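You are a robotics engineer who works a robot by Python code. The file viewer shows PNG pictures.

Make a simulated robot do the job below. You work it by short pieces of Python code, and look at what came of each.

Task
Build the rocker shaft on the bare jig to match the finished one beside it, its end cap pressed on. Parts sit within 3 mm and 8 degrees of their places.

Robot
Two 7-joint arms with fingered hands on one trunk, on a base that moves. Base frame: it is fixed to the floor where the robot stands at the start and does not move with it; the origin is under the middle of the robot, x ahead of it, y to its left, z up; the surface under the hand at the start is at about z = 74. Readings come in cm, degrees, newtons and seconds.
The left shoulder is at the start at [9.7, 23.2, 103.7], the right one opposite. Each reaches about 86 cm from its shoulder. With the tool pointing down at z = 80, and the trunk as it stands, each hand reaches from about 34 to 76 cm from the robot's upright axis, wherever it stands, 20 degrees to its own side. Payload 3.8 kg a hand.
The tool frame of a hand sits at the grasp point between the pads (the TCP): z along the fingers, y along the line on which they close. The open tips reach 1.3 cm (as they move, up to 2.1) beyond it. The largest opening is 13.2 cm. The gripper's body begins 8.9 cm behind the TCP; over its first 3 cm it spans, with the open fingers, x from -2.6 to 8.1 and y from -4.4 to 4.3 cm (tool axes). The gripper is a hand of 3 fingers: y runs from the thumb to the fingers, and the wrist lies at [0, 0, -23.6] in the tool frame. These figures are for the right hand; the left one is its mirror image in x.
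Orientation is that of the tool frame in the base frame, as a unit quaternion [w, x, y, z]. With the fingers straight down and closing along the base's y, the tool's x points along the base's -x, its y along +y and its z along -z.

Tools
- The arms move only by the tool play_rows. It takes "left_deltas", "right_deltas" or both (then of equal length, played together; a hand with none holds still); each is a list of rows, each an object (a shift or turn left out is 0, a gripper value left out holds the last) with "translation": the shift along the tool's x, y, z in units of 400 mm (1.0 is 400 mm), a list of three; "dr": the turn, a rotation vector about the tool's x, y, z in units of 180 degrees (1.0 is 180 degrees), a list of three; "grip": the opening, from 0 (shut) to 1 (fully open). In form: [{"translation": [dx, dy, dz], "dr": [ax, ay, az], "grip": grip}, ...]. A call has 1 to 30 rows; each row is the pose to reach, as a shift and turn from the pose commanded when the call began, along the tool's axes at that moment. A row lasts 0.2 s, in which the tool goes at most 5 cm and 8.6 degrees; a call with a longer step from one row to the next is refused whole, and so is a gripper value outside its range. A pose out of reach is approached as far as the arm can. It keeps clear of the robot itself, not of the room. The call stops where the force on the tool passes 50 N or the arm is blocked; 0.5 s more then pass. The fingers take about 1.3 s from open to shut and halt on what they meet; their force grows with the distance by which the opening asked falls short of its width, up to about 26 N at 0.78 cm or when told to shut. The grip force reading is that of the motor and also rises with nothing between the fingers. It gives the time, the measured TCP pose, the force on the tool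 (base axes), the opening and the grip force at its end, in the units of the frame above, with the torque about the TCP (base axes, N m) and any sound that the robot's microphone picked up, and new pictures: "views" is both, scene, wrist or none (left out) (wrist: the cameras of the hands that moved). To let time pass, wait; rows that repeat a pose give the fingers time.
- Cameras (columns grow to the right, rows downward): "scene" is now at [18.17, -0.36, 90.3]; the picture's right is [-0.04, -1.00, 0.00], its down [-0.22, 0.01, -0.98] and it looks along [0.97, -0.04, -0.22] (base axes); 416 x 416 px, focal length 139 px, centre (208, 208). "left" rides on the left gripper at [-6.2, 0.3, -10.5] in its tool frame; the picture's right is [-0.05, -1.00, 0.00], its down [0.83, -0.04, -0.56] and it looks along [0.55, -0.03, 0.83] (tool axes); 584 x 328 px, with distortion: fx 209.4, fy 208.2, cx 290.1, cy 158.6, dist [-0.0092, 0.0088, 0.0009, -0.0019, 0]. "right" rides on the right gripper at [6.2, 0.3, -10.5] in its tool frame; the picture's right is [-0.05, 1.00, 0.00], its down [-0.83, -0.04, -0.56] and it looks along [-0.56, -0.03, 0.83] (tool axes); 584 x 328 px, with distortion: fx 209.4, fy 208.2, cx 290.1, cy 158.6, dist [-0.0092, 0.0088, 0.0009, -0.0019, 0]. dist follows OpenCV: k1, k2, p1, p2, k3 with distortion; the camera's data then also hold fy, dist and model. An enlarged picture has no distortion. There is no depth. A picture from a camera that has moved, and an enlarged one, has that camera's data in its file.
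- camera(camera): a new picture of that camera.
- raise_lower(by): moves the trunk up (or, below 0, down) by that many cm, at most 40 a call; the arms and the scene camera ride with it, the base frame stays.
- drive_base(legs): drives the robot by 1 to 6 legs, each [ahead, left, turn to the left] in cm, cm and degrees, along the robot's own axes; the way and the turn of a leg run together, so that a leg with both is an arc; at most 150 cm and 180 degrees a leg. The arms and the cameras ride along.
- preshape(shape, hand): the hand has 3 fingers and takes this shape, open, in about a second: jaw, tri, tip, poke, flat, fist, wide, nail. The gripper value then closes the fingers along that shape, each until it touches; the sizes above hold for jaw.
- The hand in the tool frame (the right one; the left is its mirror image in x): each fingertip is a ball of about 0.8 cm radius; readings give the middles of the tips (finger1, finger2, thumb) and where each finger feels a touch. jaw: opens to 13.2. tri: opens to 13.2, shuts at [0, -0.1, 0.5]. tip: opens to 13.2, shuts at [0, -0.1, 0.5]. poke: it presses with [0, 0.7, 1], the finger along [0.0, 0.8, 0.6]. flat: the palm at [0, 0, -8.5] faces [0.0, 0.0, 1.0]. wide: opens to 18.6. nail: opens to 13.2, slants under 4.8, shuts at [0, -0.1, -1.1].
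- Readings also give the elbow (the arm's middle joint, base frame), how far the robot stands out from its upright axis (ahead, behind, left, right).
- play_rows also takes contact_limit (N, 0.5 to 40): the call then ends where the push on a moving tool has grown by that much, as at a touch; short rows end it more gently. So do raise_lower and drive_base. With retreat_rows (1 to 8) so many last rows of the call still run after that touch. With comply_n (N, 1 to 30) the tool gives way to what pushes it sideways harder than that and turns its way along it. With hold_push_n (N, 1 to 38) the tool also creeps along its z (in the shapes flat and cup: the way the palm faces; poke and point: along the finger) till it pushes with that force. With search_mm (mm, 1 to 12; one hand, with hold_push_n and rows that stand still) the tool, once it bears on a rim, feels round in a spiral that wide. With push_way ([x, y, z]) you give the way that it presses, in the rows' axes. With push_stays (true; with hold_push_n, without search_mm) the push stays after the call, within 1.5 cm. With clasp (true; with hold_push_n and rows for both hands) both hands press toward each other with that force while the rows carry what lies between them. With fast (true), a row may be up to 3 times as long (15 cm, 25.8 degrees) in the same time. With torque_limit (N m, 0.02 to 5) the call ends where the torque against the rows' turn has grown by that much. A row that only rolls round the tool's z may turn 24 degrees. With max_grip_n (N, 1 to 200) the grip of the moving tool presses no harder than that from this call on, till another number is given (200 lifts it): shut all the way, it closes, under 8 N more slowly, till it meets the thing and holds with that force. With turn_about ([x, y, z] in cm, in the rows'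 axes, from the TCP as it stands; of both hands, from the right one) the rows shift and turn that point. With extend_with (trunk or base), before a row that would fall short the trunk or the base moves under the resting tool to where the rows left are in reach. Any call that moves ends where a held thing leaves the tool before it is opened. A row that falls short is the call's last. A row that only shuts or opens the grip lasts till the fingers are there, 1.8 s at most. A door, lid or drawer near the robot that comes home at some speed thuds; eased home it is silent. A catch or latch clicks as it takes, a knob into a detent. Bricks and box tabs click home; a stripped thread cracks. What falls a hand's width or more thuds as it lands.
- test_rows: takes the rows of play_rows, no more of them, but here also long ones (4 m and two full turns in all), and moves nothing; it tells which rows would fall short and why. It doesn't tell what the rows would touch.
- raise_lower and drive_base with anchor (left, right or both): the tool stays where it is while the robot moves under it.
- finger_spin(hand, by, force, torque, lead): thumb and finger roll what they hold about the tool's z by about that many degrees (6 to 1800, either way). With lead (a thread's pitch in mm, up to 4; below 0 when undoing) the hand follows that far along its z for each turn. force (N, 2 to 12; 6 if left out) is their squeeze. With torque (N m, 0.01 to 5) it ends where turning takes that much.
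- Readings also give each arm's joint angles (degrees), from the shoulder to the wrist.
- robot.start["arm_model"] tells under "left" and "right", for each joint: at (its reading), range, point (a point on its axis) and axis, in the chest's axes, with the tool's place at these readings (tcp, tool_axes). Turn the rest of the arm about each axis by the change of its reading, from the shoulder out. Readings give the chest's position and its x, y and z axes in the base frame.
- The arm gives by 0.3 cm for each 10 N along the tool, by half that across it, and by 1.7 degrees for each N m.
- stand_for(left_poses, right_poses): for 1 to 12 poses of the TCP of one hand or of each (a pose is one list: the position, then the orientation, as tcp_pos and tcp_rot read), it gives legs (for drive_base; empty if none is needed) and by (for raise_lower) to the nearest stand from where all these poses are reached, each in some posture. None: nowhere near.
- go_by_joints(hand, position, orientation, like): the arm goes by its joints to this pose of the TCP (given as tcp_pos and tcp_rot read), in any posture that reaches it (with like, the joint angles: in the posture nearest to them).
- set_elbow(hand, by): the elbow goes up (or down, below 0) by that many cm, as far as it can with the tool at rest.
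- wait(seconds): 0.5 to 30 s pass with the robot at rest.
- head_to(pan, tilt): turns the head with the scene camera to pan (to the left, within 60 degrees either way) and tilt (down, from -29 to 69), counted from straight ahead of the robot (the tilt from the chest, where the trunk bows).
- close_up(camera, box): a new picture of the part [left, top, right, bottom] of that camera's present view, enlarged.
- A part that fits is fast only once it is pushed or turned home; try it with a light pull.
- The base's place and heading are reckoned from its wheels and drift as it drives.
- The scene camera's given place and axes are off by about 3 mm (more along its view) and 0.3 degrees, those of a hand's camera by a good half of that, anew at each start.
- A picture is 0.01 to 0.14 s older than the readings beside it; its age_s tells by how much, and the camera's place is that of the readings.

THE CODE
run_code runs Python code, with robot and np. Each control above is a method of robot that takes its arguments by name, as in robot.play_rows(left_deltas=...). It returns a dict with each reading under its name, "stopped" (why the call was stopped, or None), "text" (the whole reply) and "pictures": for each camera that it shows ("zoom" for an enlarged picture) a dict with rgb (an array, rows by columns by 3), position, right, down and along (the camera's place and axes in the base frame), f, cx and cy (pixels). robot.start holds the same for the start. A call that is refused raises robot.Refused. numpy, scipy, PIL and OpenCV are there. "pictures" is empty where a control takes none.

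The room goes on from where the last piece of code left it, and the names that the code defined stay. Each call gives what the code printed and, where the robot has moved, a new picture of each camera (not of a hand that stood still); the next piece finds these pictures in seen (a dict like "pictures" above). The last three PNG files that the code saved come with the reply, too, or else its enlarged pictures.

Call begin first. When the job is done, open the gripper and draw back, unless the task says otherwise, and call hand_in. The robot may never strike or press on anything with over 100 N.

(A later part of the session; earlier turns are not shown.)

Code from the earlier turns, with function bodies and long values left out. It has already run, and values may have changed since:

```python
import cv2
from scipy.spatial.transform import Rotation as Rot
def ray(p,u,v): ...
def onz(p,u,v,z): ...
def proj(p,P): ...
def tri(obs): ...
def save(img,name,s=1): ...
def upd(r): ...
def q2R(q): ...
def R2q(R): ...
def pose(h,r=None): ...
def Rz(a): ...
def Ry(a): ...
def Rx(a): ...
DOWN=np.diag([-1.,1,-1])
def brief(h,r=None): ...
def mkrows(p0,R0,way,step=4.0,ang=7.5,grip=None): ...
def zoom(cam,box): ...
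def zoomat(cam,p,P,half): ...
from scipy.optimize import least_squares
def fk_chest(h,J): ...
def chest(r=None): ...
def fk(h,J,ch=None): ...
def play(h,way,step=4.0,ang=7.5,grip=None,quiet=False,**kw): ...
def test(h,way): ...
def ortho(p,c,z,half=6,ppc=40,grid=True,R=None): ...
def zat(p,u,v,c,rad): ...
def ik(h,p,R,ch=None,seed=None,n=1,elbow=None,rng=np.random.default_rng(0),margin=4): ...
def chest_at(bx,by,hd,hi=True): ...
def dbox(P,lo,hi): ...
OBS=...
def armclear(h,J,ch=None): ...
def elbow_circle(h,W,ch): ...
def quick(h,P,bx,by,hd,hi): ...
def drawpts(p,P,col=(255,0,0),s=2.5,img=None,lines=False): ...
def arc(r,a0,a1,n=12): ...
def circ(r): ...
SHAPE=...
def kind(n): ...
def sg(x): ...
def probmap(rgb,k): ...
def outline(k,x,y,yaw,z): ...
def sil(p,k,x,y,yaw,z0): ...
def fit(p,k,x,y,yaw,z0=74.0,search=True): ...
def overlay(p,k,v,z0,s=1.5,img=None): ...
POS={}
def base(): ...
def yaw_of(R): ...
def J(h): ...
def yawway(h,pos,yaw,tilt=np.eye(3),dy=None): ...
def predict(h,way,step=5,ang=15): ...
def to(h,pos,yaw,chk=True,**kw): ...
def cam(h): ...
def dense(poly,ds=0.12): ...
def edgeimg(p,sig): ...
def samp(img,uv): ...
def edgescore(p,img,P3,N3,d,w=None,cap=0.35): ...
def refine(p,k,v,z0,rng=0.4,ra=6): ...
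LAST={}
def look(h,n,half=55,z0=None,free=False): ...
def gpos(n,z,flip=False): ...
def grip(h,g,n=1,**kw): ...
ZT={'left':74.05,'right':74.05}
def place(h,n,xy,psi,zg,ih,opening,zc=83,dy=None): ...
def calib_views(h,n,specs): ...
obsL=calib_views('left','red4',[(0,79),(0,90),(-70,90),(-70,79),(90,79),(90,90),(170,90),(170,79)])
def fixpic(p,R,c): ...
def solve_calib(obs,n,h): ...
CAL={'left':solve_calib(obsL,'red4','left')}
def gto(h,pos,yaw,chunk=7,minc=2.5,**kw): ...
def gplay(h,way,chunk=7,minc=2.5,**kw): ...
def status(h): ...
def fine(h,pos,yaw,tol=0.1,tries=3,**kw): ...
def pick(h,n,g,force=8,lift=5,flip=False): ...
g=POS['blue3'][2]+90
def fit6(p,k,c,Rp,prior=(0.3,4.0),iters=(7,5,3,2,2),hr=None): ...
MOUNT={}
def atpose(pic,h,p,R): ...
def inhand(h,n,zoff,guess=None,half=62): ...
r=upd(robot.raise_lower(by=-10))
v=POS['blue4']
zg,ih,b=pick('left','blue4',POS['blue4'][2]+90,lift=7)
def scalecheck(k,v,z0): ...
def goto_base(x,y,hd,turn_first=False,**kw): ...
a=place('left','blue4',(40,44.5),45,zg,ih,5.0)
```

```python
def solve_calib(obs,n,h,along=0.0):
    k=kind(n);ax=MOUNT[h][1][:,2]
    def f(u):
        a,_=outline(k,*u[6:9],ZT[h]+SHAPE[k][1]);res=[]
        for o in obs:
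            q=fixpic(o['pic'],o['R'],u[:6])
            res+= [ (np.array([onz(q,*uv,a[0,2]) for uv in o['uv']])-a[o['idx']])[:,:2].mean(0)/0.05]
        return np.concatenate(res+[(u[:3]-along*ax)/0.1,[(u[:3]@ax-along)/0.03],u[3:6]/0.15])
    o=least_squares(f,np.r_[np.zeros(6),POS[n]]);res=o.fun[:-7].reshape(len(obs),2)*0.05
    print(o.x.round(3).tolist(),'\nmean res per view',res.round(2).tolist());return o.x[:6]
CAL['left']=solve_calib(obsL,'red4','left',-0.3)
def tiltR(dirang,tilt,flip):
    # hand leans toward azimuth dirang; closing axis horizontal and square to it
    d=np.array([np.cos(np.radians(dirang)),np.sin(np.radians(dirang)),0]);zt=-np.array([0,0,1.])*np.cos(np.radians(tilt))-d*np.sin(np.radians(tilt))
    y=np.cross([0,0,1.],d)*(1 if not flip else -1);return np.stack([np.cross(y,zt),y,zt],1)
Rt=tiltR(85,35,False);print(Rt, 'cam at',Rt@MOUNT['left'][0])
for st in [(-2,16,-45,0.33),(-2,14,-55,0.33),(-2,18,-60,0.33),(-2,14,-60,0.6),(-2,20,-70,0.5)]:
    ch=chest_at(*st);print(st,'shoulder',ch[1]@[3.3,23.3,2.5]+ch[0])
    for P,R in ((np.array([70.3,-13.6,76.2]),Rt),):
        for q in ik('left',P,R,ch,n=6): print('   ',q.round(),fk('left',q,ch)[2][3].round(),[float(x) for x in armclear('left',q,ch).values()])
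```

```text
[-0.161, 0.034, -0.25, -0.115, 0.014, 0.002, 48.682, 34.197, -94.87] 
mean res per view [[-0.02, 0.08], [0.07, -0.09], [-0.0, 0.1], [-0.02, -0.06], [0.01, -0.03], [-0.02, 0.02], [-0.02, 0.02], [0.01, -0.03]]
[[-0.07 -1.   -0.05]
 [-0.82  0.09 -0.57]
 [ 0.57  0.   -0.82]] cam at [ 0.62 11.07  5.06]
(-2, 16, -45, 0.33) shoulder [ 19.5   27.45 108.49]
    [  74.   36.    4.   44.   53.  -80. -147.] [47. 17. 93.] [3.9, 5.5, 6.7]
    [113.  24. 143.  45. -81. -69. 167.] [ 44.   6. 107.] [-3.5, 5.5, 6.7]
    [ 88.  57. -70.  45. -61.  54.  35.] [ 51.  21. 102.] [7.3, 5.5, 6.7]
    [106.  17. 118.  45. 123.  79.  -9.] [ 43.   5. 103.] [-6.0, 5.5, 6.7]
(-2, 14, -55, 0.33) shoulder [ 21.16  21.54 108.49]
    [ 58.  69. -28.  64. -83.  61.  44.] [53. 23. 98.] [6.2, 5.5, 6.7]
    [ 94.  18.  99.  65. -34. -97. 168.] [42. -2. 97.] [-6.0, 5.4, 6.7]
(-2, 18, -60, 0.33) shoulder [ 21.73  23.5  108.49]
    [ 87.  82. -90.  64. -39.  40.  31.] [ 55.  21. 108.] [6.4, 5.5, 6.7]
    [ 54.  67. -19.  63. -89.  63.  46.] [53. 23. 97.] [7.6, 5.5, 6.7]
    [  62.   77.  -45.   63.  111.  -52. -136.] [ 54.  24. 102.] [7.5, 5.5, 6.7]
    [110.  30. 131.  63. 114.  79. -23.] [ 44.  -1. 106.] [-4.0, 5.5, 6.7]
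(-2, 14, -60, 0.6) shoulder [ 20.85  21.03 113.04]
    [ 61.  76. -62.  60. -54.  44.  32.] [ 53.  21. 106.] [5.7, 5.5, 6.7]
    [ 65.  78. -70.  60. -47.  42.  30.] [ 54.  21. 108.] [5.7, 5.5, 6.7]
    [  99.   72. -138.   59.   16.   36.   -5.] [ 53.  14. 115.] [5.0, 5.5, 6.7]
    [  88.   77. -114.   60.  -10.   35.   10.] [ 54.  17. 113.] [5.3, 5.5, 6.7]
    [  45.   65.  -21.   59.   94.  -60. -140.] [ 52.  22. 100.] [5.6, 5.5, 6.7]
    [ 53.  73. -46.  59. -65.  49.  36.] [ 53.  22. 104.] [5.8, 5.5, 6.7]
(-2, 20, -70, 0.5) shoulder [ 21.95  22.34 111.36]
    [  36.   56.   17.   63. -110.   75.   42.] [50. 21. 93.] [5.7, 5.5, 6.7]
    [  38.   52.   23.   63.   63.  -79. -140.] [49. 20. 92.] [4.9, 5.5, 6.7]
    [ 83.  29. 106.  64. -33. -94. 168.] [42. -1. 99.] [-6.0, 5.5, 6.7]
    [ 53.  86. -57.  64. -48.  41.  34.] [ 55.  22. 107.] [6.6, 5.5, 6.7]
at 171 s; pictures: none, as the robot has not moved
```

```python
gto('left',[57,30,86],60)
goto_base(-2,17.5,-58,anchor='left');status('left')
upd(robot.head_to(pan=58,tilt=20))
v=POS['red3'];g=v[2]-90
print(gto('left',[63,18,83],g));status('left')
print(gto('left',[v[0]-0.2,v[1]+0.8,81],g));status('left')
a=look('left','red3')
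p=cam('left')
save(a,'a.png')
```

```text
base [-1.89, 17.6, -57.0] None []
left [57.18 30.6  85.97] yaw 61.1 F [0.6, -0.4, 1.5] w 4.97 gf 0.1 J [72, 147, -88, 121, -61, 52, 12] E [37.0, 44.0, 127.0] clear [10.3, 37.6, 18.3]
10.2
left [63.17 18.02 83.01] yaw -27.8 F [0.5, -0.5, -0.5] w 4.97 gf 0.1 J [78, 123, -78, 108, -71, 62, -58] E [47.0, 40.0, 120.0] clear [10.2, 24.8, 15.5]
8.9
left [69.19  3.97 81.01] yaw -27.5 F [0.0, 0.0, -0.4] w 4.99 gf 0.0 J [86, 95, -72, 82, -78, 75, -54] E [54.0, 29.0, 112.0] clear [8.9, 12.3, 13.5]
red3 [68.94  3.87 59.92] q 0.81 -> [68.89  3.87 59.82] e 0.78
at 191 s; pictures: scene, right, left, a.png
```

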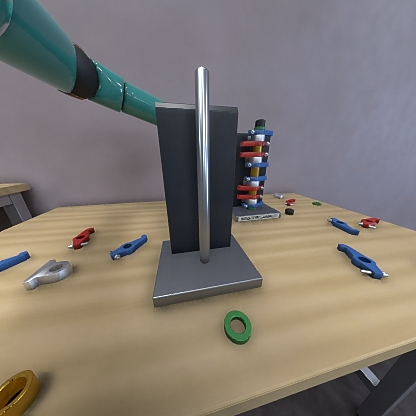

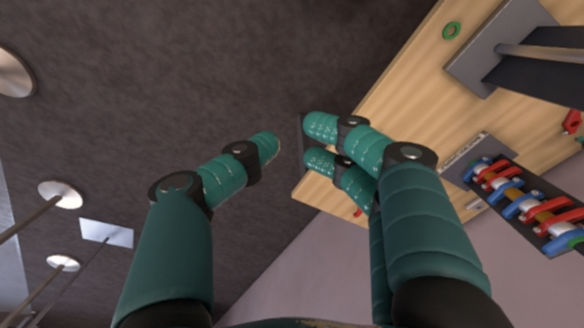

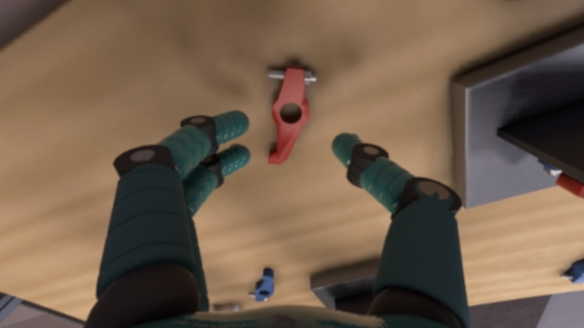

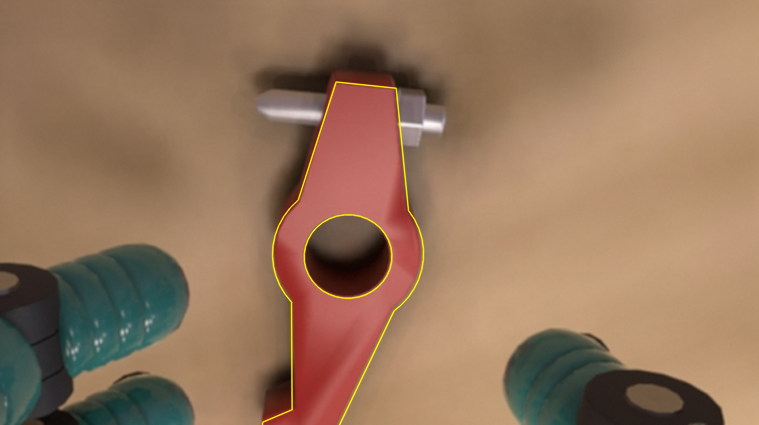

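```python
def bestpic(pic,h):
    p,R=pose(h);m,M=MOUNT[h];A=np.stack([pic[a] for a in('right','down','along')],1)
    R2=Rot.from_matrix(A@M.T).as_matrix();p2=np.array(pic['position'])-R2@m
    Rm=Rot.from_matrix([R,R2]).mean().as_matrix()
    return atpose(pic,h,(p+p2)/2,Rm)
def look(h,n,half=58,z0=None,free=False):
    k=kind(n);v=POS[n];z0=ZT[h] if z0 is None else z0
    p=cam(h)
    v0,q=fit(p,k,v[0],v[1],None if free else v[2],z0)
    z=bestpic(zoomat(h,p,[v0[0],v0[1],z0+0.7],half),h)
    v,q=fit(z,k,*v0,z0,search=False)
    v2,q2=refine(z,k,v,z0);POS[n]=v2;LAST['z']=z
    print(n,v,'q %.2f'%q,'->',v2,'e %.2f'%q2)
    return overlay(z,k,v2,z0,1.3)
look('left','red3')
zg,ih,a=pick('left','red3',POS['red3'][2]-90,lift=7)
print(gto('left',[63,18,83],-20));print(gto('left',[55,31,85],0))
goto_base(-4,16,-5,turn_first=True,anchor='left');status('left')
gto('left',[40,48,84],0)
b=place('left','red3',(31,50),70,zg,ih,5.0);save(np.hstack([a,b]),'a.png')
```

```text
red3 [69.1   3.92 59.98] q 0.84 -> [69.03  3.93 59.64] e 0.84
gripped at [69.09  3.95 75.42] F [-0.4, 0.8, 0.3] w 2.44 tips [[-1.22, 2.11, 0.5], [1.17, 2.14, 0.59], [-0.07, -2.14, 0.42]] touch [[-0.7, 1.61, 0.53], [0.92, 1.5, 0.51], [0.0, -1.46, 0.39]]
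lifted w 2.42 gf 7.9
in hand red3 [-0.02  0.2  91.84] e 0.65
9.8
NOT MOVED: left hand would fall short: row 1 (row 1: joint 2 at its end (1 is at the shoulder); short by 1.1 cm and 1.0 degrees; another posture of the arm reaches the last pose; with extend_with the robot looks for a place from which the rows are in reach)
left fingertips at the last pose, as now bent (base frame): [[56.1, 32.7, 84.4], [53.7, 32.7, 84.3], [55.0, 28.6, 84.5]]
Traceback (most recent call last):
  File "code37", line 18, in <module>
    print(gto('left',[63,18,83],-20));print(gto('left',[55,31,85],0))
                                            ~~~^^^^^^^^^^^^^^^^^^^^^
  File "code27", line 3, in gto
    way=yawway(h,pos,yaw,dy=kw.pop('dy',None));return gplay(h,way,chunk,minc,**kw)
                                                      ~~~~~^^^^^^^^^^^^^^^^^^^^^^^
  File "code27", line 6, in gplay
    if not t.startswith('every row'): print('NOT MOVED:',t);raise RuntimeError('reach')
                                                            ^^^^^^^^^^^^^^^^^^^^^^^^^^^
RuntimeError: reach
at 200 s; pictures: scene, left, 285_zoom.png, 297_zoom.png
```

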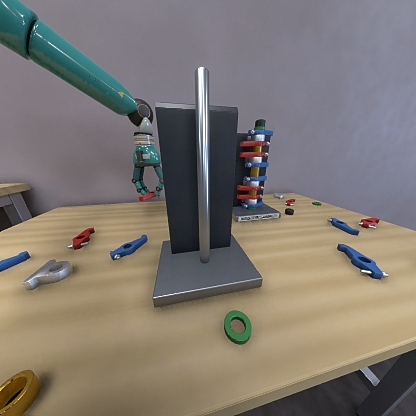

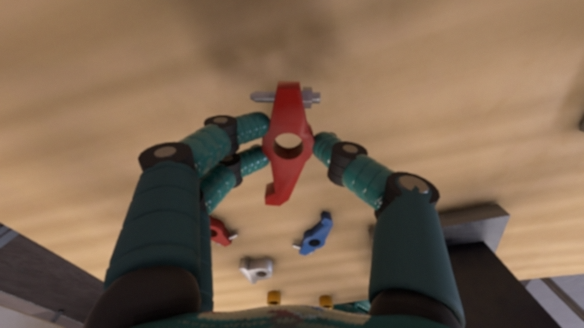

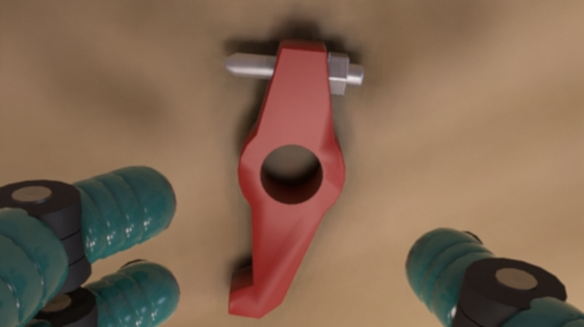

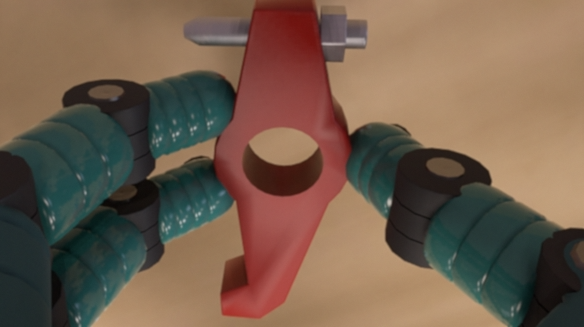

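```python
print(gto('left',[57,26,85],0))
goto_base(-4,16,-8,turn_first=True,anchor='left');status('left')
gto('left',[42,47,84],0)
b=place('left','red3',(32,51),70,zg,ih,5.0);save(b,'a.png')
gto('left',[45,42,86],0);gto('left',[57,27,86],0)
goto_base(-2,17.5,-58,anchor='left');status('left')
```

```text
10.2
base [-4.43, 16.09, -9.9] None []
left [57.27 25.28 84.64] yaw -0.9 F [0.6, 0.5, 0.0] w 2.41 gf 8.2 J [102, 57, -65, 82, -92, 93, -34] E [39.0, 48.0, 107.0] clear [19.6, 32.0, 17.1]
left [31.64 51.   82.83] yaw -21.6 F [0.0, 0.7, -0.5] w 2.41 gf 7.8 J [76, 127, -70, 140, -82, 59, -67] E [11.0, 67.0, 122.0] clear [30.5, 61.7, 15.4]
left t 218.7 pos [31.92 50.76 75.46] x [-0.93  0.37 -0.  ] z [ 0. -0. -1.] F [-0.3, -0.3, 0.9] w 2.39 gf 8.1 J [67.6, 117.1, -74.4, 136.7, -97.0, 51.6, -58.7] stop stopped in row 7 (left hand): the force on the tool changed by as much as was asked; the commanded pose now lies on the row's line, as far along as the tool got
set down at 75.46 picked at 75.42
red3 [32.04 50.92 71.64] q 0.93 -> [32.01 50.91 71.39] e 0.81
base [-2.03, 17.51, -56.5] None []
left [56.83 28.47 86.2 ] yaw 1.3 F [0.3, -0.7, 0.5] w 4.92 gf 0.0 J [73, 145, -84, 123, -63, 53, -42] E [38.0, 45.0, 127.0] clear [10.3, 35.3, 18.6]
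at 234 s; pictures: scene, right, left, a.png
```

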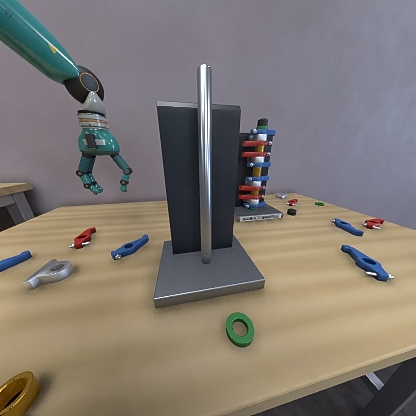

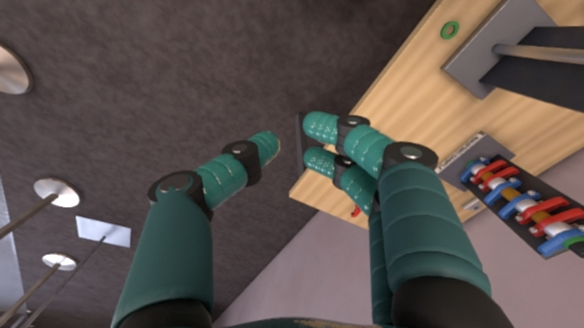

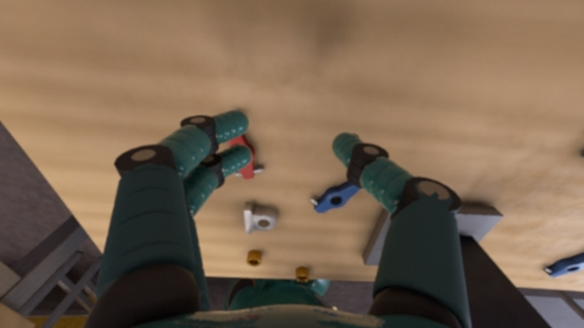

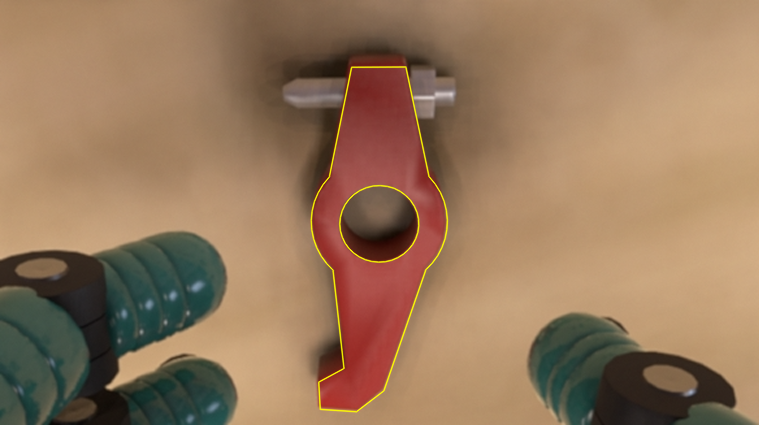

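```python
Rt=tiltR(85,30,True);print(Rt,yaw_of(Rt))
gto('left',[66,14,84],-95,grip=4.2/13.2);status('left')
print(gplay('left',[([70.5,2,84],Rt)]));status('left')
print(gplay('left',[([70.8,-7,83],Rt)]));status('left')
POS['brassL']=np.array([70.2,-13.4,0]);a=look('left','brassL');save(a,'a.png')
p=bestpic(cam('left'),'left')
save(ortho(p,[66,-13],76.2,half=10,ppc=30),'b.png')
```

```text
[[ 0.08  1.   -0.04]
 [ 0.86 -0.09 -0.5 ]
 [-0.5  -0.   -0.87]] -95.0
left [65.9  13.93 84.14] yaw -94.8 F [0.6, -0.4, 1.1] w 4.26 gf 0.2 J [78, 115, -70, 99, -72, 70, -124] E [50.0, 38.0, 117.0] clear [10.2, 20.9, 16.6]
9.9
left [70.67  1.82 84.07] yaw -95.0 F [-0.2, 0.0, -0.7] w 4.26 gf 0.0 J [76, 106, -70, 83, -46, 50, -146] E [52.0, 35.0, 114.0] clear [9.9, 16.4, 14.9]
8.8
left [70.82 -6.93 82.92] yaw -95.1 F [-0.6, 0.0, -0.7] w 4.26 gf 0.0 J [85, 92, -73, 75, -56, 52, -137] E [55.0, 28.0, 110.0] clear [8.8, 9.3, 13.9]
brassL [ 71.01 -13.31   0.  ] q 0.89 -> [ 71.02 -13.29   0.  ] e 0.82
at 243 s; pictures: scene, left, a.png, b.png
```

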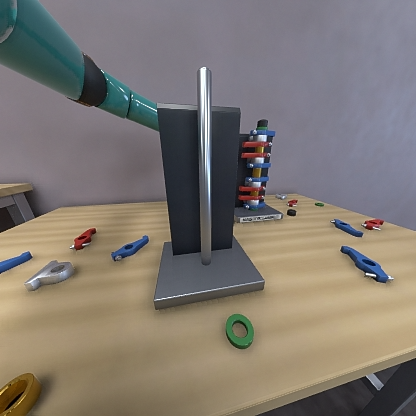

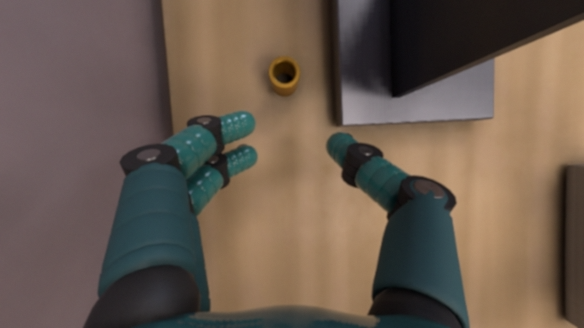

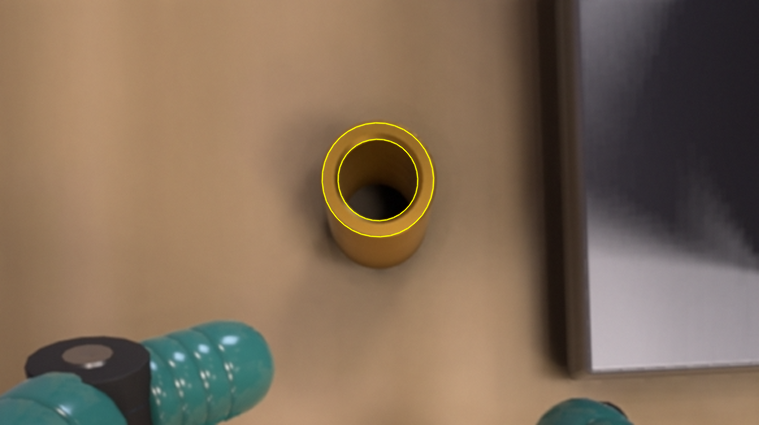

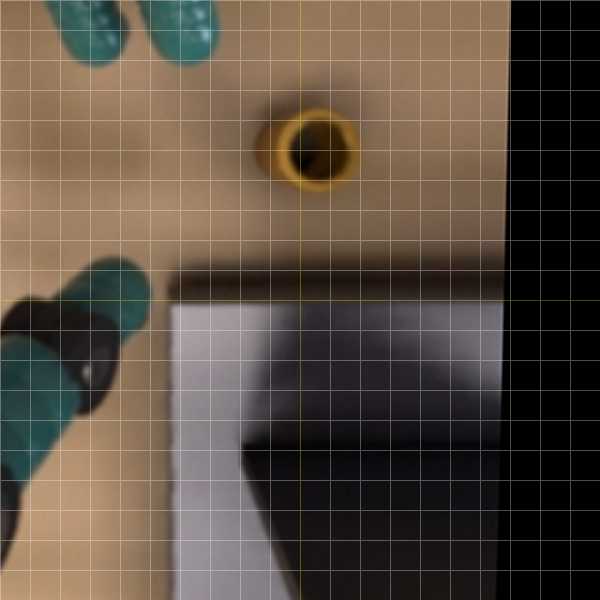

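```python
Rt=tiltR(87,30,True);v=POS['brassL']
G=np.array([v[0],v[1],75.9])-0.45*Rt[:,2]
print(gplay('left',[(G+[0,0.5,4.5],Rt)]));status('left')
a=look('left','brassL');v=POS['brassL'];G=np.array([v[0],v[1],75.9])-0.45*Rt[:,2]
play('left',[(G+[0,0,3.0],Rt)],step=0.8)
r=play('left',[(G,Rt)],step=0.3,contact_limit=2.5);status('left')
r=grip('left',0,max_grip_n=8);status('left');print(r['left_fingertips'],r.get('left_touch'))
p,R=pose('left');zgL=p[2]
play('left',[(p+[0,0,1],Rt)],step=0.5);play('left',[(p+[0,2,4],Rt)],step=1.5)
z=zoom('left',[190,90,400,208]);save(np.hstack([a,cv2.resize(z['rgb'],(a.shape[1],a.shape[0]))]),'a.png')
```

```text
5.9
left [ 70.84 -12.48  80.86] yaw -92.8 F [-0.4, 0.2, 0.1] w 4.26 gf 0.1 J [92, 83, -79, 68, -59, 50, -132] E [55.0, 23.0, 109.0] clear [7.4, 5.9, 11.8]
brassL [ 71.   -13.34   0.  ] q 0.90 -> [ 70.97 -13.35   0.  ] e 0.86
left t 245.2 pos [ 71.   -13.09  79.38] x [ 0.05  0.87 -0.5 ] z [-0.03 -0.5  -0.87] F [0.1, 0.3, 0.7] w 4.26 gf 0.1 J [90.4, 80.4, -78.7, 63.7, -57.7, 50.2, -134.0] stop None
left t 248.0 pos [ 71.02 -13.31  76.22] x [ 0.04  0.87 -0.5 ] z [-0.02 -0.5  -0.87] F [0.8, 0.1, 0.1] w 4.26 gf 0.0 J [87.4, 78.4, -78.5, 62.6, -57.8, 46.7, -134.9] stop None
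left [ 71.02 -13.31  76.22] yaw -92.8 F [0.8, 0.1, 0.1] w 4.26 gf 0.0 J [87, 78, -78, 63, -58, 47, -135] E [55.0, 21.0, 106.0] clear [6.4, 5.8, 7.2]
left [ 71.01 -13.32  76.19] yaw -92.8 F [-0.3, -1.0, 0.8] w 1.99 gf 6.6 J [87, 78, -78, 63, -58, 47, -135] E [55.0, 21.0, 106.0] clear [6.4, 5.7, 7.2]
[[-1.17, 1.77, 0.53], [1.25, 1.99, 0.44], [0.01, -1.76, 0.33]] [[-0.85, 1.3, 0.28], [0.82, 1.42, 0.59], [0.09, -1.07, 0.34]]
left t 251.2 pos [ 71.1  -13.35  77.  ] x [ 0.04  0.87 -0.5 ] z [-0.02 -0.5  -0.87] F [0.5, 0.2, 0.4] w 1.98 gf 8.1 J [88.1, 78.9, -78.3, 62.9, -58.1, 47.6, -134.4] stop None
left t 252.3 pos [ 70.94 -11.39  80.2 ] x [ 0.05  0.86 -0.5 ] z [-0.03 -0.5  -0.86] F [-0.1, 0.7, -0.7] w 1.88 gf 8.4 J [88.8, 84.4, -77.1, 68.1, -57.9, 49.7, -133.5] stop None
at 252 s; pictures: scene, left, a.png
```

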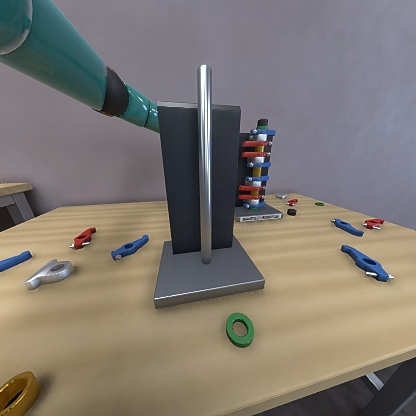

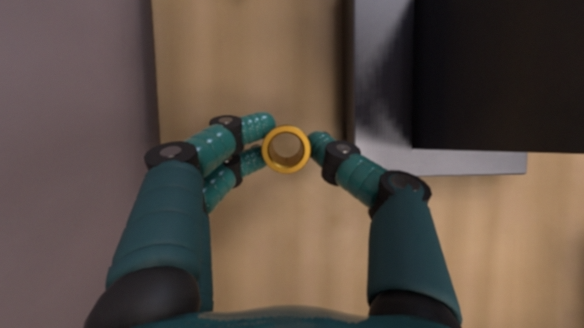

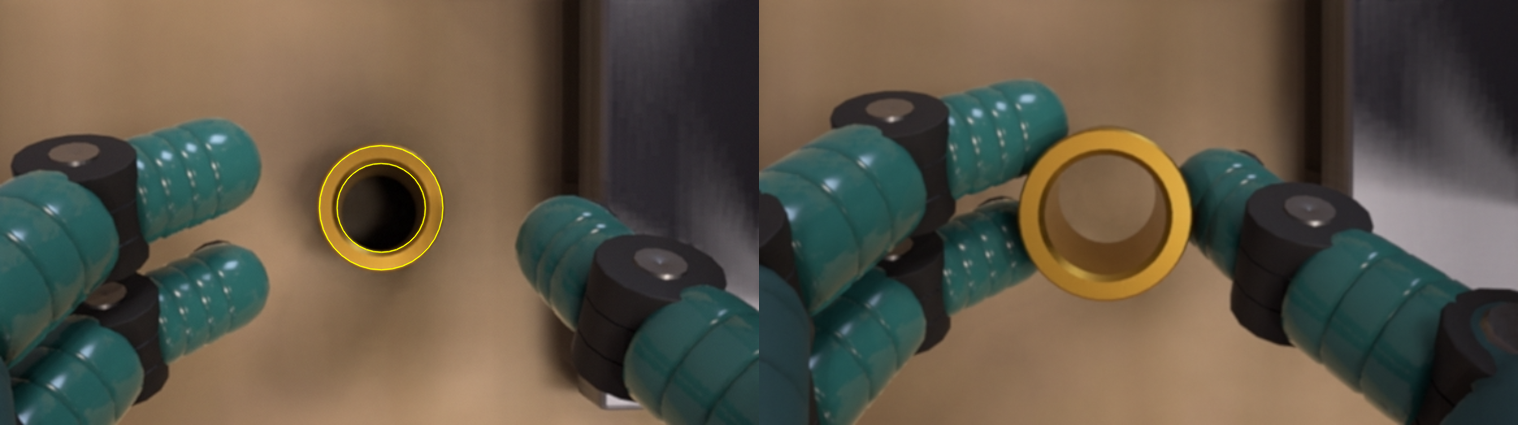

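```python
print(gplay('left',[([70.5,3,83],Rt),([60,18,84],Rt)]));status('left')
def tiltcheck(h,k,c_guess,Rg):
    p,R=pose(h);z=atpose(zoom(h,[190,90,400,208]),h,p,R)
    v,q=refine(z,k,[c_guess[0],c_guess[1],0],c_guess[2]-SHAPE[k][1],rng=0.64)
    cc,Rp,res,im=fit6(z,k,np.array([v[0],v[1],c_guess[2]]),Rg,prior=(0.3,15),iters=(14,10,6,3,2,2))
    print('top rel TCP',cc-p,'axis deg',np.degrees(Rp[:,2]),res);return cc,Rp,im
p,R=pose('left');cc,Rp,im=tiltcheck('left','brassL',p+[0,-0.2,77.25-zgL],np.eye(3));save(im,'a.png')
goto_base(-4,16,-8,turn_first=True,anchor='left');status('left')
```

```text
8.7
left [59.75 18.15 83.8 ] yaw -92.8 F [-0.8, 0.1, -2.0] w 2.01 gf 8.3 J [82, 136, -97, 114, -31, 36, -166] E [42.0, 45.0, 122.0] clear [10.1, 30.7, 14.8]
top rel TCP [0.28 0.25 1.15] axis deg [ 0.89  3.38 57.19] 0.40590509424413845
base [-3.8, 16.16, -10.7] None []
left [59.85 17.18 83.92] yaw -93.5 F [-0.2, -0.3, -0.6] w 2.01 gf 7.9 J [100, 59, -69, 76, -70, 67, -140] E [39.0, 49.0, 106.0] clear [21.1, 29.8, 14.9]
at 267 s; pictures: scene, right, left, a.png
```

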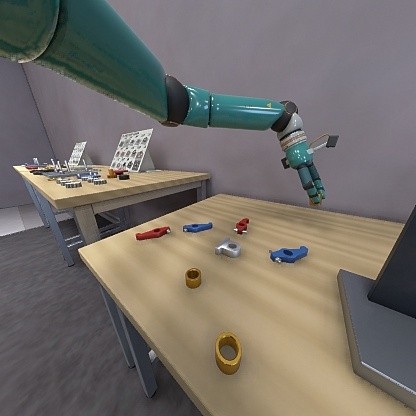

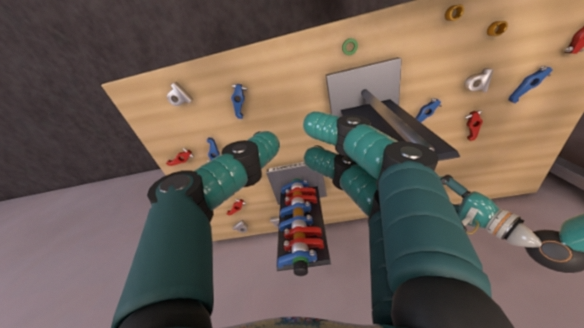

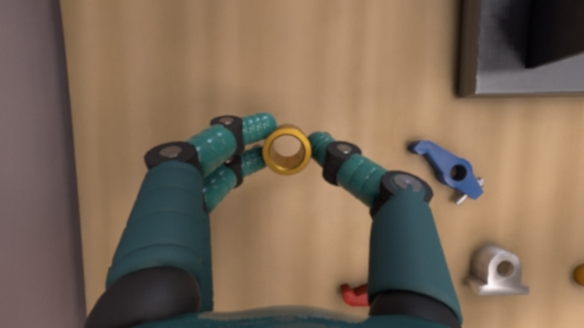

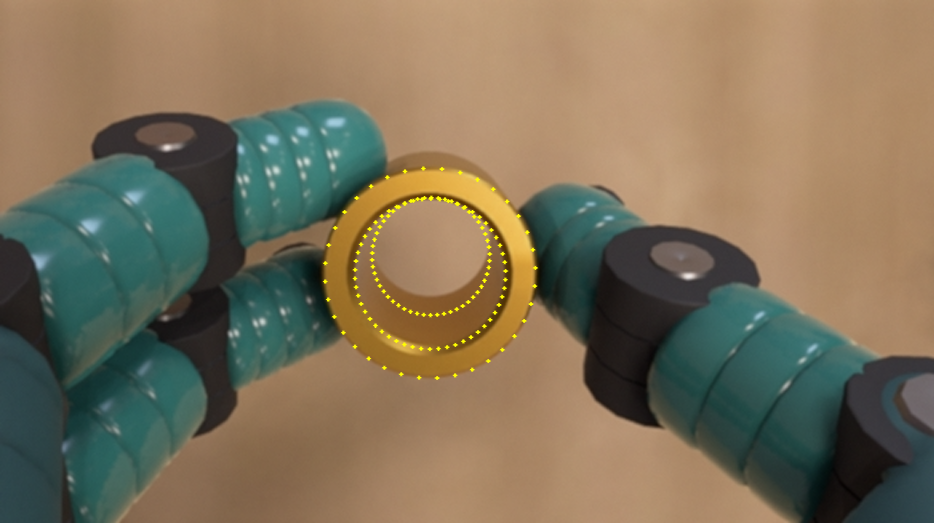

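```python
print(gplay('left',[([50,32,83],tiltR(87,20,True)),([31,40.3,81],tiltR(87,10,True))],chunk=15));status('left')
p,R=pose('left');z=atpose(zoom('left',[190,90,400,208]),'left',p,R)
best=None
for t in (0,5,10,15,20,25,30):
    Rp=Rot.from_rotvec(R[:,1]*np.radians(t)).as_matrix()@R@np.diag([-1,1,-1.])
    if Rp[:,2]@R[:,0]>0.001: Rp=Rot.from_rotvec(-R[:,1]*np.radians(t)).as_matrix()@R@np.diag([-1,1,-1.])
    c=p+R@[0,0.2,0.45]+1.35*Rp[:,2]
    cc,Rq,res,im=fit6(z,'brassL',c,Rp,prior=(0.3,15),iters=(20,12,6,3,2,2))
    print(t,cc-p,np.degrees(Rq[:,2]),res)
    if best is None or res<best[0]: best=(res,cc,Rq,im)
save(best[3],'a.png')
```

```text
13.5
left [31.   40.41 81.01] yaw -93.1 F [-0.4, 0.2, -0.3] w 1.9 gf 7.9 J [4, 87, 19, 143, -90, 81, -120] E [15.0, 70.0, 104.0] clear [27.8, 54.6, 13.5]
0 [ 0.24 -0.23  1.25] [ -0.7  -16.37  54.9 ] 0.4230441671241043
5 [ 0.23 -0.28  1.38] [ -0.47 -10.93  56.24] 0.31018929182124294
10 [ 0.23 -0.28  1.38] [ -0.38 -10.94  56.24] 0.342391018702277
15 [ 0.23 -0.27  1.36] [ -0.33 -11.    56.23] 0.24040321526633462
20 [ 0.23 -0.27  1.37] [ -0.34 -10.97  56.23] 0.26527035864905246
25 [ 0.23 -0.27  1.36] [ -0.41 -10.97  56.23] 0.2724952918587194
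30 [ 0.25 -0.26  1.34] [ -0.12 -10.92  56.25] 0.3454507802514774
at 273 s; pictures: scene, left, a.png
```

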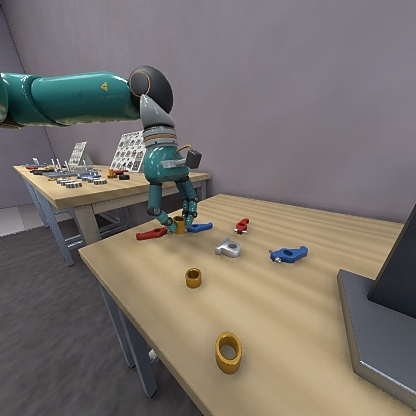

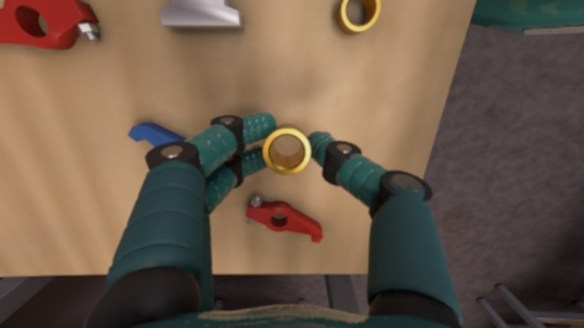

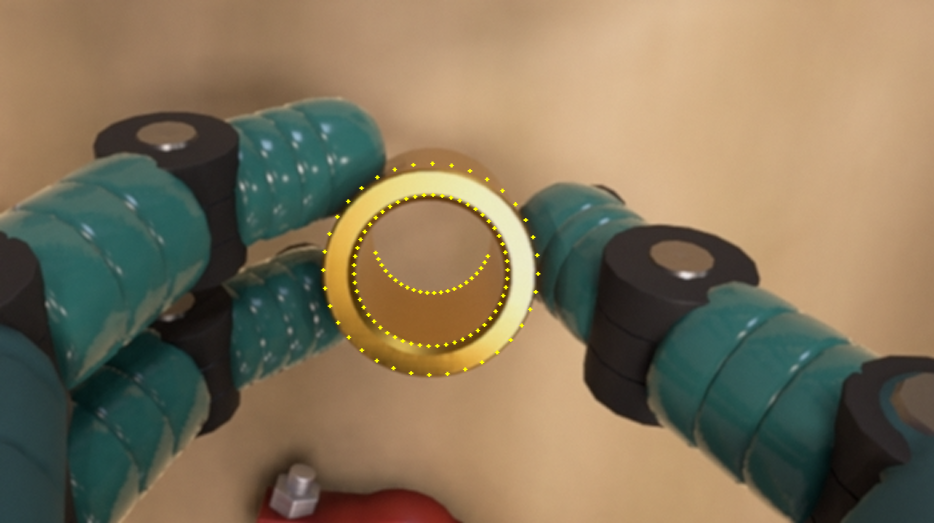

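```python
Rt=tiltR(87,20,True)
play('left',[([31,40.3,77.2],Rt)],step=1.5)
r=play('left',[([31,40.3,75.7],Rt)],step=0.12,contact_limit=2.0)
grip('left',4.2/13.2)
p,R=pose('left');play('left',[(p+[0,0,2],Rt)],step=0.7);play('left',[(p+[0,1,7],Rt)],step=2)
POS['brassL']=np.array([31.2,40.1,0]);a=look('left','brassL');save(a,'a.png')
```

```text
left t 273.8 pos [31.16 40.44 77.21] x [ 0.05  0.94 -0.33] z [-0.03 -0.33 -0.94] F [-0.2, -0.4, -0.5] w 1.9 gf 8.5 J [-1.4, 77.5, 17.7, 137.2, -91.9, 76.2, -132.5] stop None
left t 276.6 pos [30.92 40.31 76.17] x [ 0.05  0.94 -0.34] z [-0.02 -0.34 -0.94] F [-0.5, -1.0, 0.7] w 1.9 gf 8.0 J [-2.0, 76.5, 16.1, 137.3, -93.9, 75.0, -133.0] stop stopped in row 12 (left hand): the force on the tool changed by as much as was asked; the commanded pose now lies on the row's line, as far along as the tool got
left t 278.8 pos [30.93 40.26 78.39] x [ 0.05  0.94 -0.34] z [-0.02 -0.34 -0.94] F [-0.6, -0.1, 0.2] w 4.12 gf 0.1 J [-2.8, 77.2, 21.0, 138.4, -90.5, 76.9, -131.9] stop None
left t 279.8 pos [30.89 41.35 83.03] x [ 0.05  0.94 -0.34] z [-0.02 -0.34 -0.94] F [-0.7, -0.1, -0.3] w 4.13 gf 0.0 J [-4.9, 77.4, 33.6, 138.9, -82.0, 83.5, -131.9] stop None
brassL [31.5  40.62  0.  ] q 0.26 -> [31.26 40.47  0.  ] e 0.82
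at 280 s; pictures: scene, left, a.png
```

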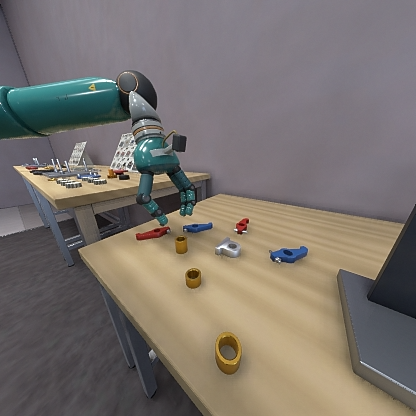

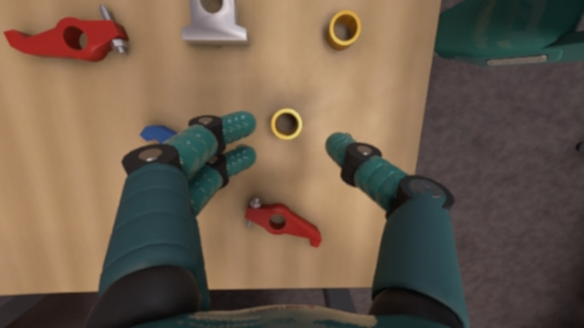

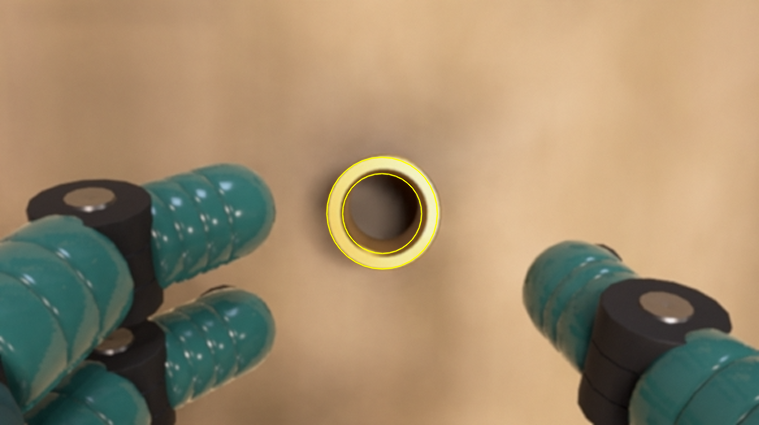

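```python
gto('left',[34,38,100],-40,chunk=10);gto('left',[30,32,117],0,chunk=10);status('left')
goto_base(-8,-30,0,turn_first=True);status('right');status('left')
upd(robot.head_to(pan=-20,tilt=15))
way=yawway('right',[38,-45,100],150);print(test('right',way))
```

```text
left [ 30.02  32.17 117.  ] yaw -0.1 F [0.1, 0.6, 0.0] w 4.13 gf 0.0 J [20, 137, 52, 106, -32, 105, -24] E [18.0, 57.0, 130.0] clear [27.4, 50.8, 28.1]
base [-7.4, -30.06, 0.7] None []
right [ 22.1  -52.44 116.93] yaw 0.8 F [0.3, -0.5, -0.2] w 1.33 gf 0.0 J [41, 147, 25, 109, -24, 99, 133] E [0.0, -72.0, 133.0] clear [51.2, 44.3, 30.8]
left [ 22.64  -7.54 117.02] yaw 11.0 F [0.2, 0.0, -0.7] w 4.13 gf 0.1 J [20, 137, 52, 106, -32, 105, -24] E [5.0, 15.0, 131.0] clear [20.6, 35.3, 31.5]
right hand would fall short: row 2 (row 2: joint 2 at its end (1 is at the shoulder); short by 0.6 cm and 3.0 degrees; another posture of the arm reaches the last pose; with extend_with the robot looks for a place from which the rows are in reach)
right fingertips at the last pose, as now bent (base frame): [[38.4, -46.9, 99.5], [36.3, -45.7, 99.5], [38.9, -43.6, 99.6]]
at 291 s; pictures: scene, right, left
```

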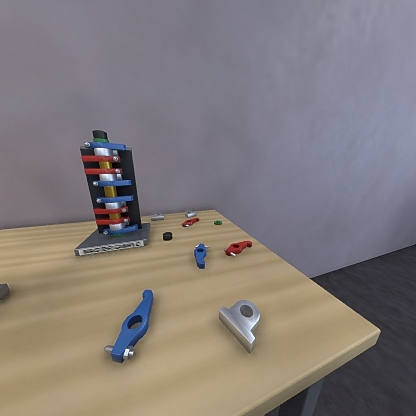

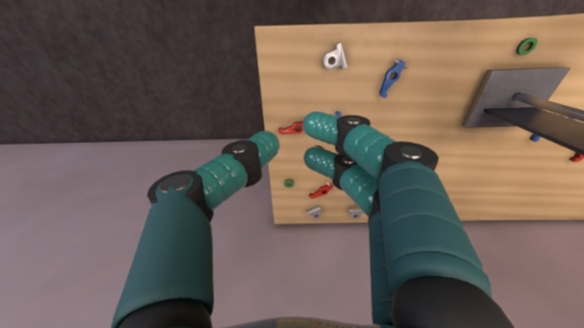

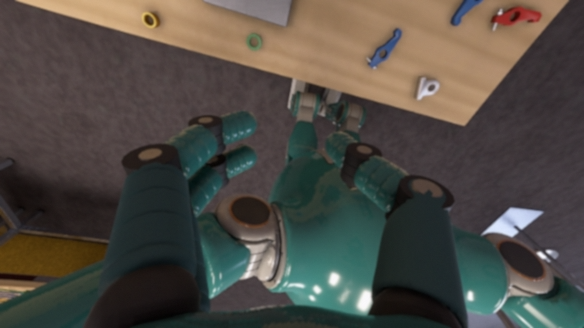

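```python
gto('right',[44,-46,112],60,chunk=12,grip=0.75);status('right')
gto('right',[42,-40,90],100,chunk=12);status('right')
def calib_views(h,n,specs):
    obs=[];k=kind(n)
    for g,zz in specs:
        v=POS[n];to(h,[v[0],v[1],zz],g,grip=0.75);upd(robot.wait(seconds=0.5))
        look(h,n,half=62 if zz<85 else 45);z=LAST['z'];v=POS[n]
        a,b=outline(k,*v,ZT[h]+SHAPE[k][1]);idx=np.linspace(0,len(a)-1,8).astype(int)
        c=np.array([v[0],v[1],ZT[h]+SHAPE[k][1]]);scalecheck(k,v,ZT[h])
        obs.append(dict(pic={q:z[q] for q in z if q!='rgb'},uv=proj(z,a[idx]),idx=idx,R=pose(h)[1],p=pose(h)[0]))
    return obs
obsR=calib_views('right','blue2',[(100,90),(100,79),(10,79),(10,90),(190,90),(190,79),(265,79),(265,90)])
status('right');save(overlay(LAST['z'],'blue',POS['blue2'],74.05,1),'a.png')
```

```text
NOT MOVED: right hand would fall short: row 1 (row 1: joint 2 at its end (1 is at the shoulder); short by 8.4 cm and 21.0 degrees; another posture of the arm reaches the last pose; with extend_with the robot looks for a place from which the rows are in reach)
right fingertips at the last pose, as now bent (base frame): [[42.2, -46.3, 111.5], [43.4, -44.2, 111.5], [45.5, -46.8, 111.6]]
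Traceback (most recent call last):
  File "code45", line 2, in <module>
    gto('right',[44,-46,112],60,chunk=12,grip=0.75);status('right')
    ~~~^^^^^^^^^^^^^^^^^^^^^^^^^^^^^^^^^^^^^^^^^^^^
  File "code27", line 3, in gto
    way=yawway(h,pos,yaw,dy=kw.pop('dy',None));return gplay(h,way,chunk,minc,**kw)
                                                      ~~~~~^^^^^^^^^^^^^^^^^^^^^^^
  File "code27", line 6, in gplay
    if not t.startswith('every row'): print('NOT MOVED:',t);raise RuntimeError('reach')
                                                            ^^^^^^^^^^^^^^^^^^^^^^^^^^^
RuntimeError: reach
at 291 s; pictures: scene
```

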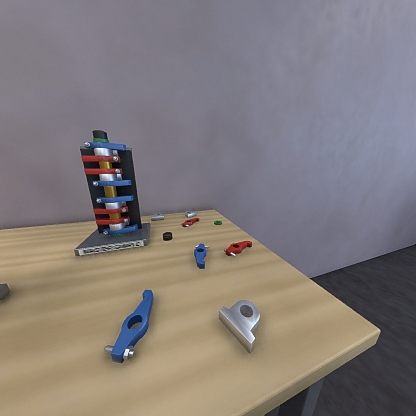

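```python
def byjoints(h,pos,R,like):
    s=ik(h,np.array(pos,float),R,seed=like)
    if not s: raise RuntimeError('no ik')
    q=s[0];q0=J(h);w={}
    path=[fk(h,q0+(q-q0)*t) for t in np.linspace(0,1,12)]
    for t in np.linspace(0,1,12):
        for k,v in armclear(h,q0+(q-q0)*t).items(): w[k]=min(w.get(k,99),float(v))
    tips=min(min(dbox(p[0],*OBS[k]) for k in OBS) for p in path)
    print('to',q.round(),'clear',w,'tcp clear %.1f'%tips)
    if min(w.values())<5 or tips<9: raise RuntimeError('too close')
    r=upd(robot.go_by_joints(hand=h,position=[float(x) for x in pos],orientation=R2q(R),like=[float(x) for x in q]))
    if r['stopped']: print(r['stopped']);raise RuntimeError('stopped')
    status(h)
byjoints('right',[38,-50,108],Rz(90)@DOWN,[110,70,-75,95,-70,100,60])
gto('right',[42,-40,90],100,chunk=12,grip=0.75);status('right')
def calib_views(h,n,specs):
    obs=[];k=kind(n)
    for g,zz in specs:
        v=POS[n];to(h,[v[0],v[1],zz],g,grip=0.75);upd(robot.wait(seconds=0.5))
        look(h,n,half=62 if zz<85 else 45);z=LAST['z'];v=POS[n]
        a,b=outline(k,*v,ZT[h]+SHAPE[k][1]);idx=np.linspace(0,len(a)-1,8).astype(int)
        c=np.array([v[0],v[1],ZT[h]+SHAPE[k][1]]);scalecheck(k,v,ZT[h])
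        obs.append(dict(pic={q:z[q] for q in z if q!='rgb'},uv=proj(z,a[idx]),idx=idx,R=pose(h)[1],p=pose(h)[0]))
    return obs
obsR=calib_views('right','blue2',[(100,90),(100,79),(10,79),(10,90),(190,90),(190,79),(265,79),(265,90)])
status('right');save(overlay(LAST['z'],'blue',POS['blue2'],74.05,1),'a.png')
```

```text
to [129.  75. -64. 103. -64. 110.  64.] clear {'jig': 44.9, 'sample': 29.0, 'table': 30.7} tcp clear 30.7
right [ 37.99 -49.84 107.89] yaw 89.8 F [0.0, -0.8, 0.6] w 1.33 gf 0.1 J [129, 75, -65, 103, -64, 110, 64] E [24.0, -74.0, 120.0] clear [44.8, 28.8, 32.1]
right [ 41.88 -39.71  90.1 ] yaw 99.8 F [0.3, -0.9, 0.0] w 9.87 gf 0.1 J [118, 59, -78, 104, -80, 88, 63] E [30.0, -67.0, 114.0] clear [32.8, 15.5, 22.4]
blue2 [  41.44  -41.04 -113.38] q 0.91 -> [  41.41  -41.07 -113.98] e 0.81
dist 25.48 fitted 25.37 res 0.31
blue2 [  41.38  -41.11 -114.01] q 0.92 -> [  41.34  -41.13 -114.49] e 0.79
dist 15.51 fitted 15.57 res 0.29
blue2 [  41.64  -40.99 -113.55] q 0.94 -> [  41.6   -40.98 -114.  ] e 0.77
dist 15.34 fitted 15.48 res 0.25
blue2 [  41.69  -40.86 -114.22] q 0.93 -> [  41.61  -40.85 -113.88] e 0.80
dist 25.68 fitted 25.48 res 0.27
NOT MOVED: right hand would fall short: row 3 (row 3: joint 3, 7 at its end (1 is at the shoulder); short by 0.2 cm and 130.0 degrees; another posture of the arm reaches the last pose; with extend_with the robot looks for a place from which the rows are in reach)
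right fingertips at the last pose, as now bent (base frame): [[43.8, -46.4, 89.7], [41.5, -46.8, 89.7], [40.6, -35.2, 89.7]]
Traceback (most recent call last):
  File "code46", line 26, in <module>
    obsR=calib_views('right','blue2',[(100,90),(100,79),(10,79),(10,90),(190,90),(190,79),(265,79),(265,90)])
  File "code46", line 20, in calib_views
    v=POS[n];to(h,[v[0],v[1],zz],g,grip=0.75);upd(robot.wait(seconds=0.5))
             ~~^^^^^^^^^^^^^^^^^^^^^^^^^^^^^^
  File "code21", line 29, in to
    if not t.startswith('every row'): print('NOT MOVED:',t);raise RuntimeError('reach')
                                                            ^^^^^^^^^^^^^^^^^^^^^^^^^^^
RuntimeError: reach
at 305 s; pictures: scene, right, 409_zoom.png, 414_zoom.png, 419_zoom.png
```

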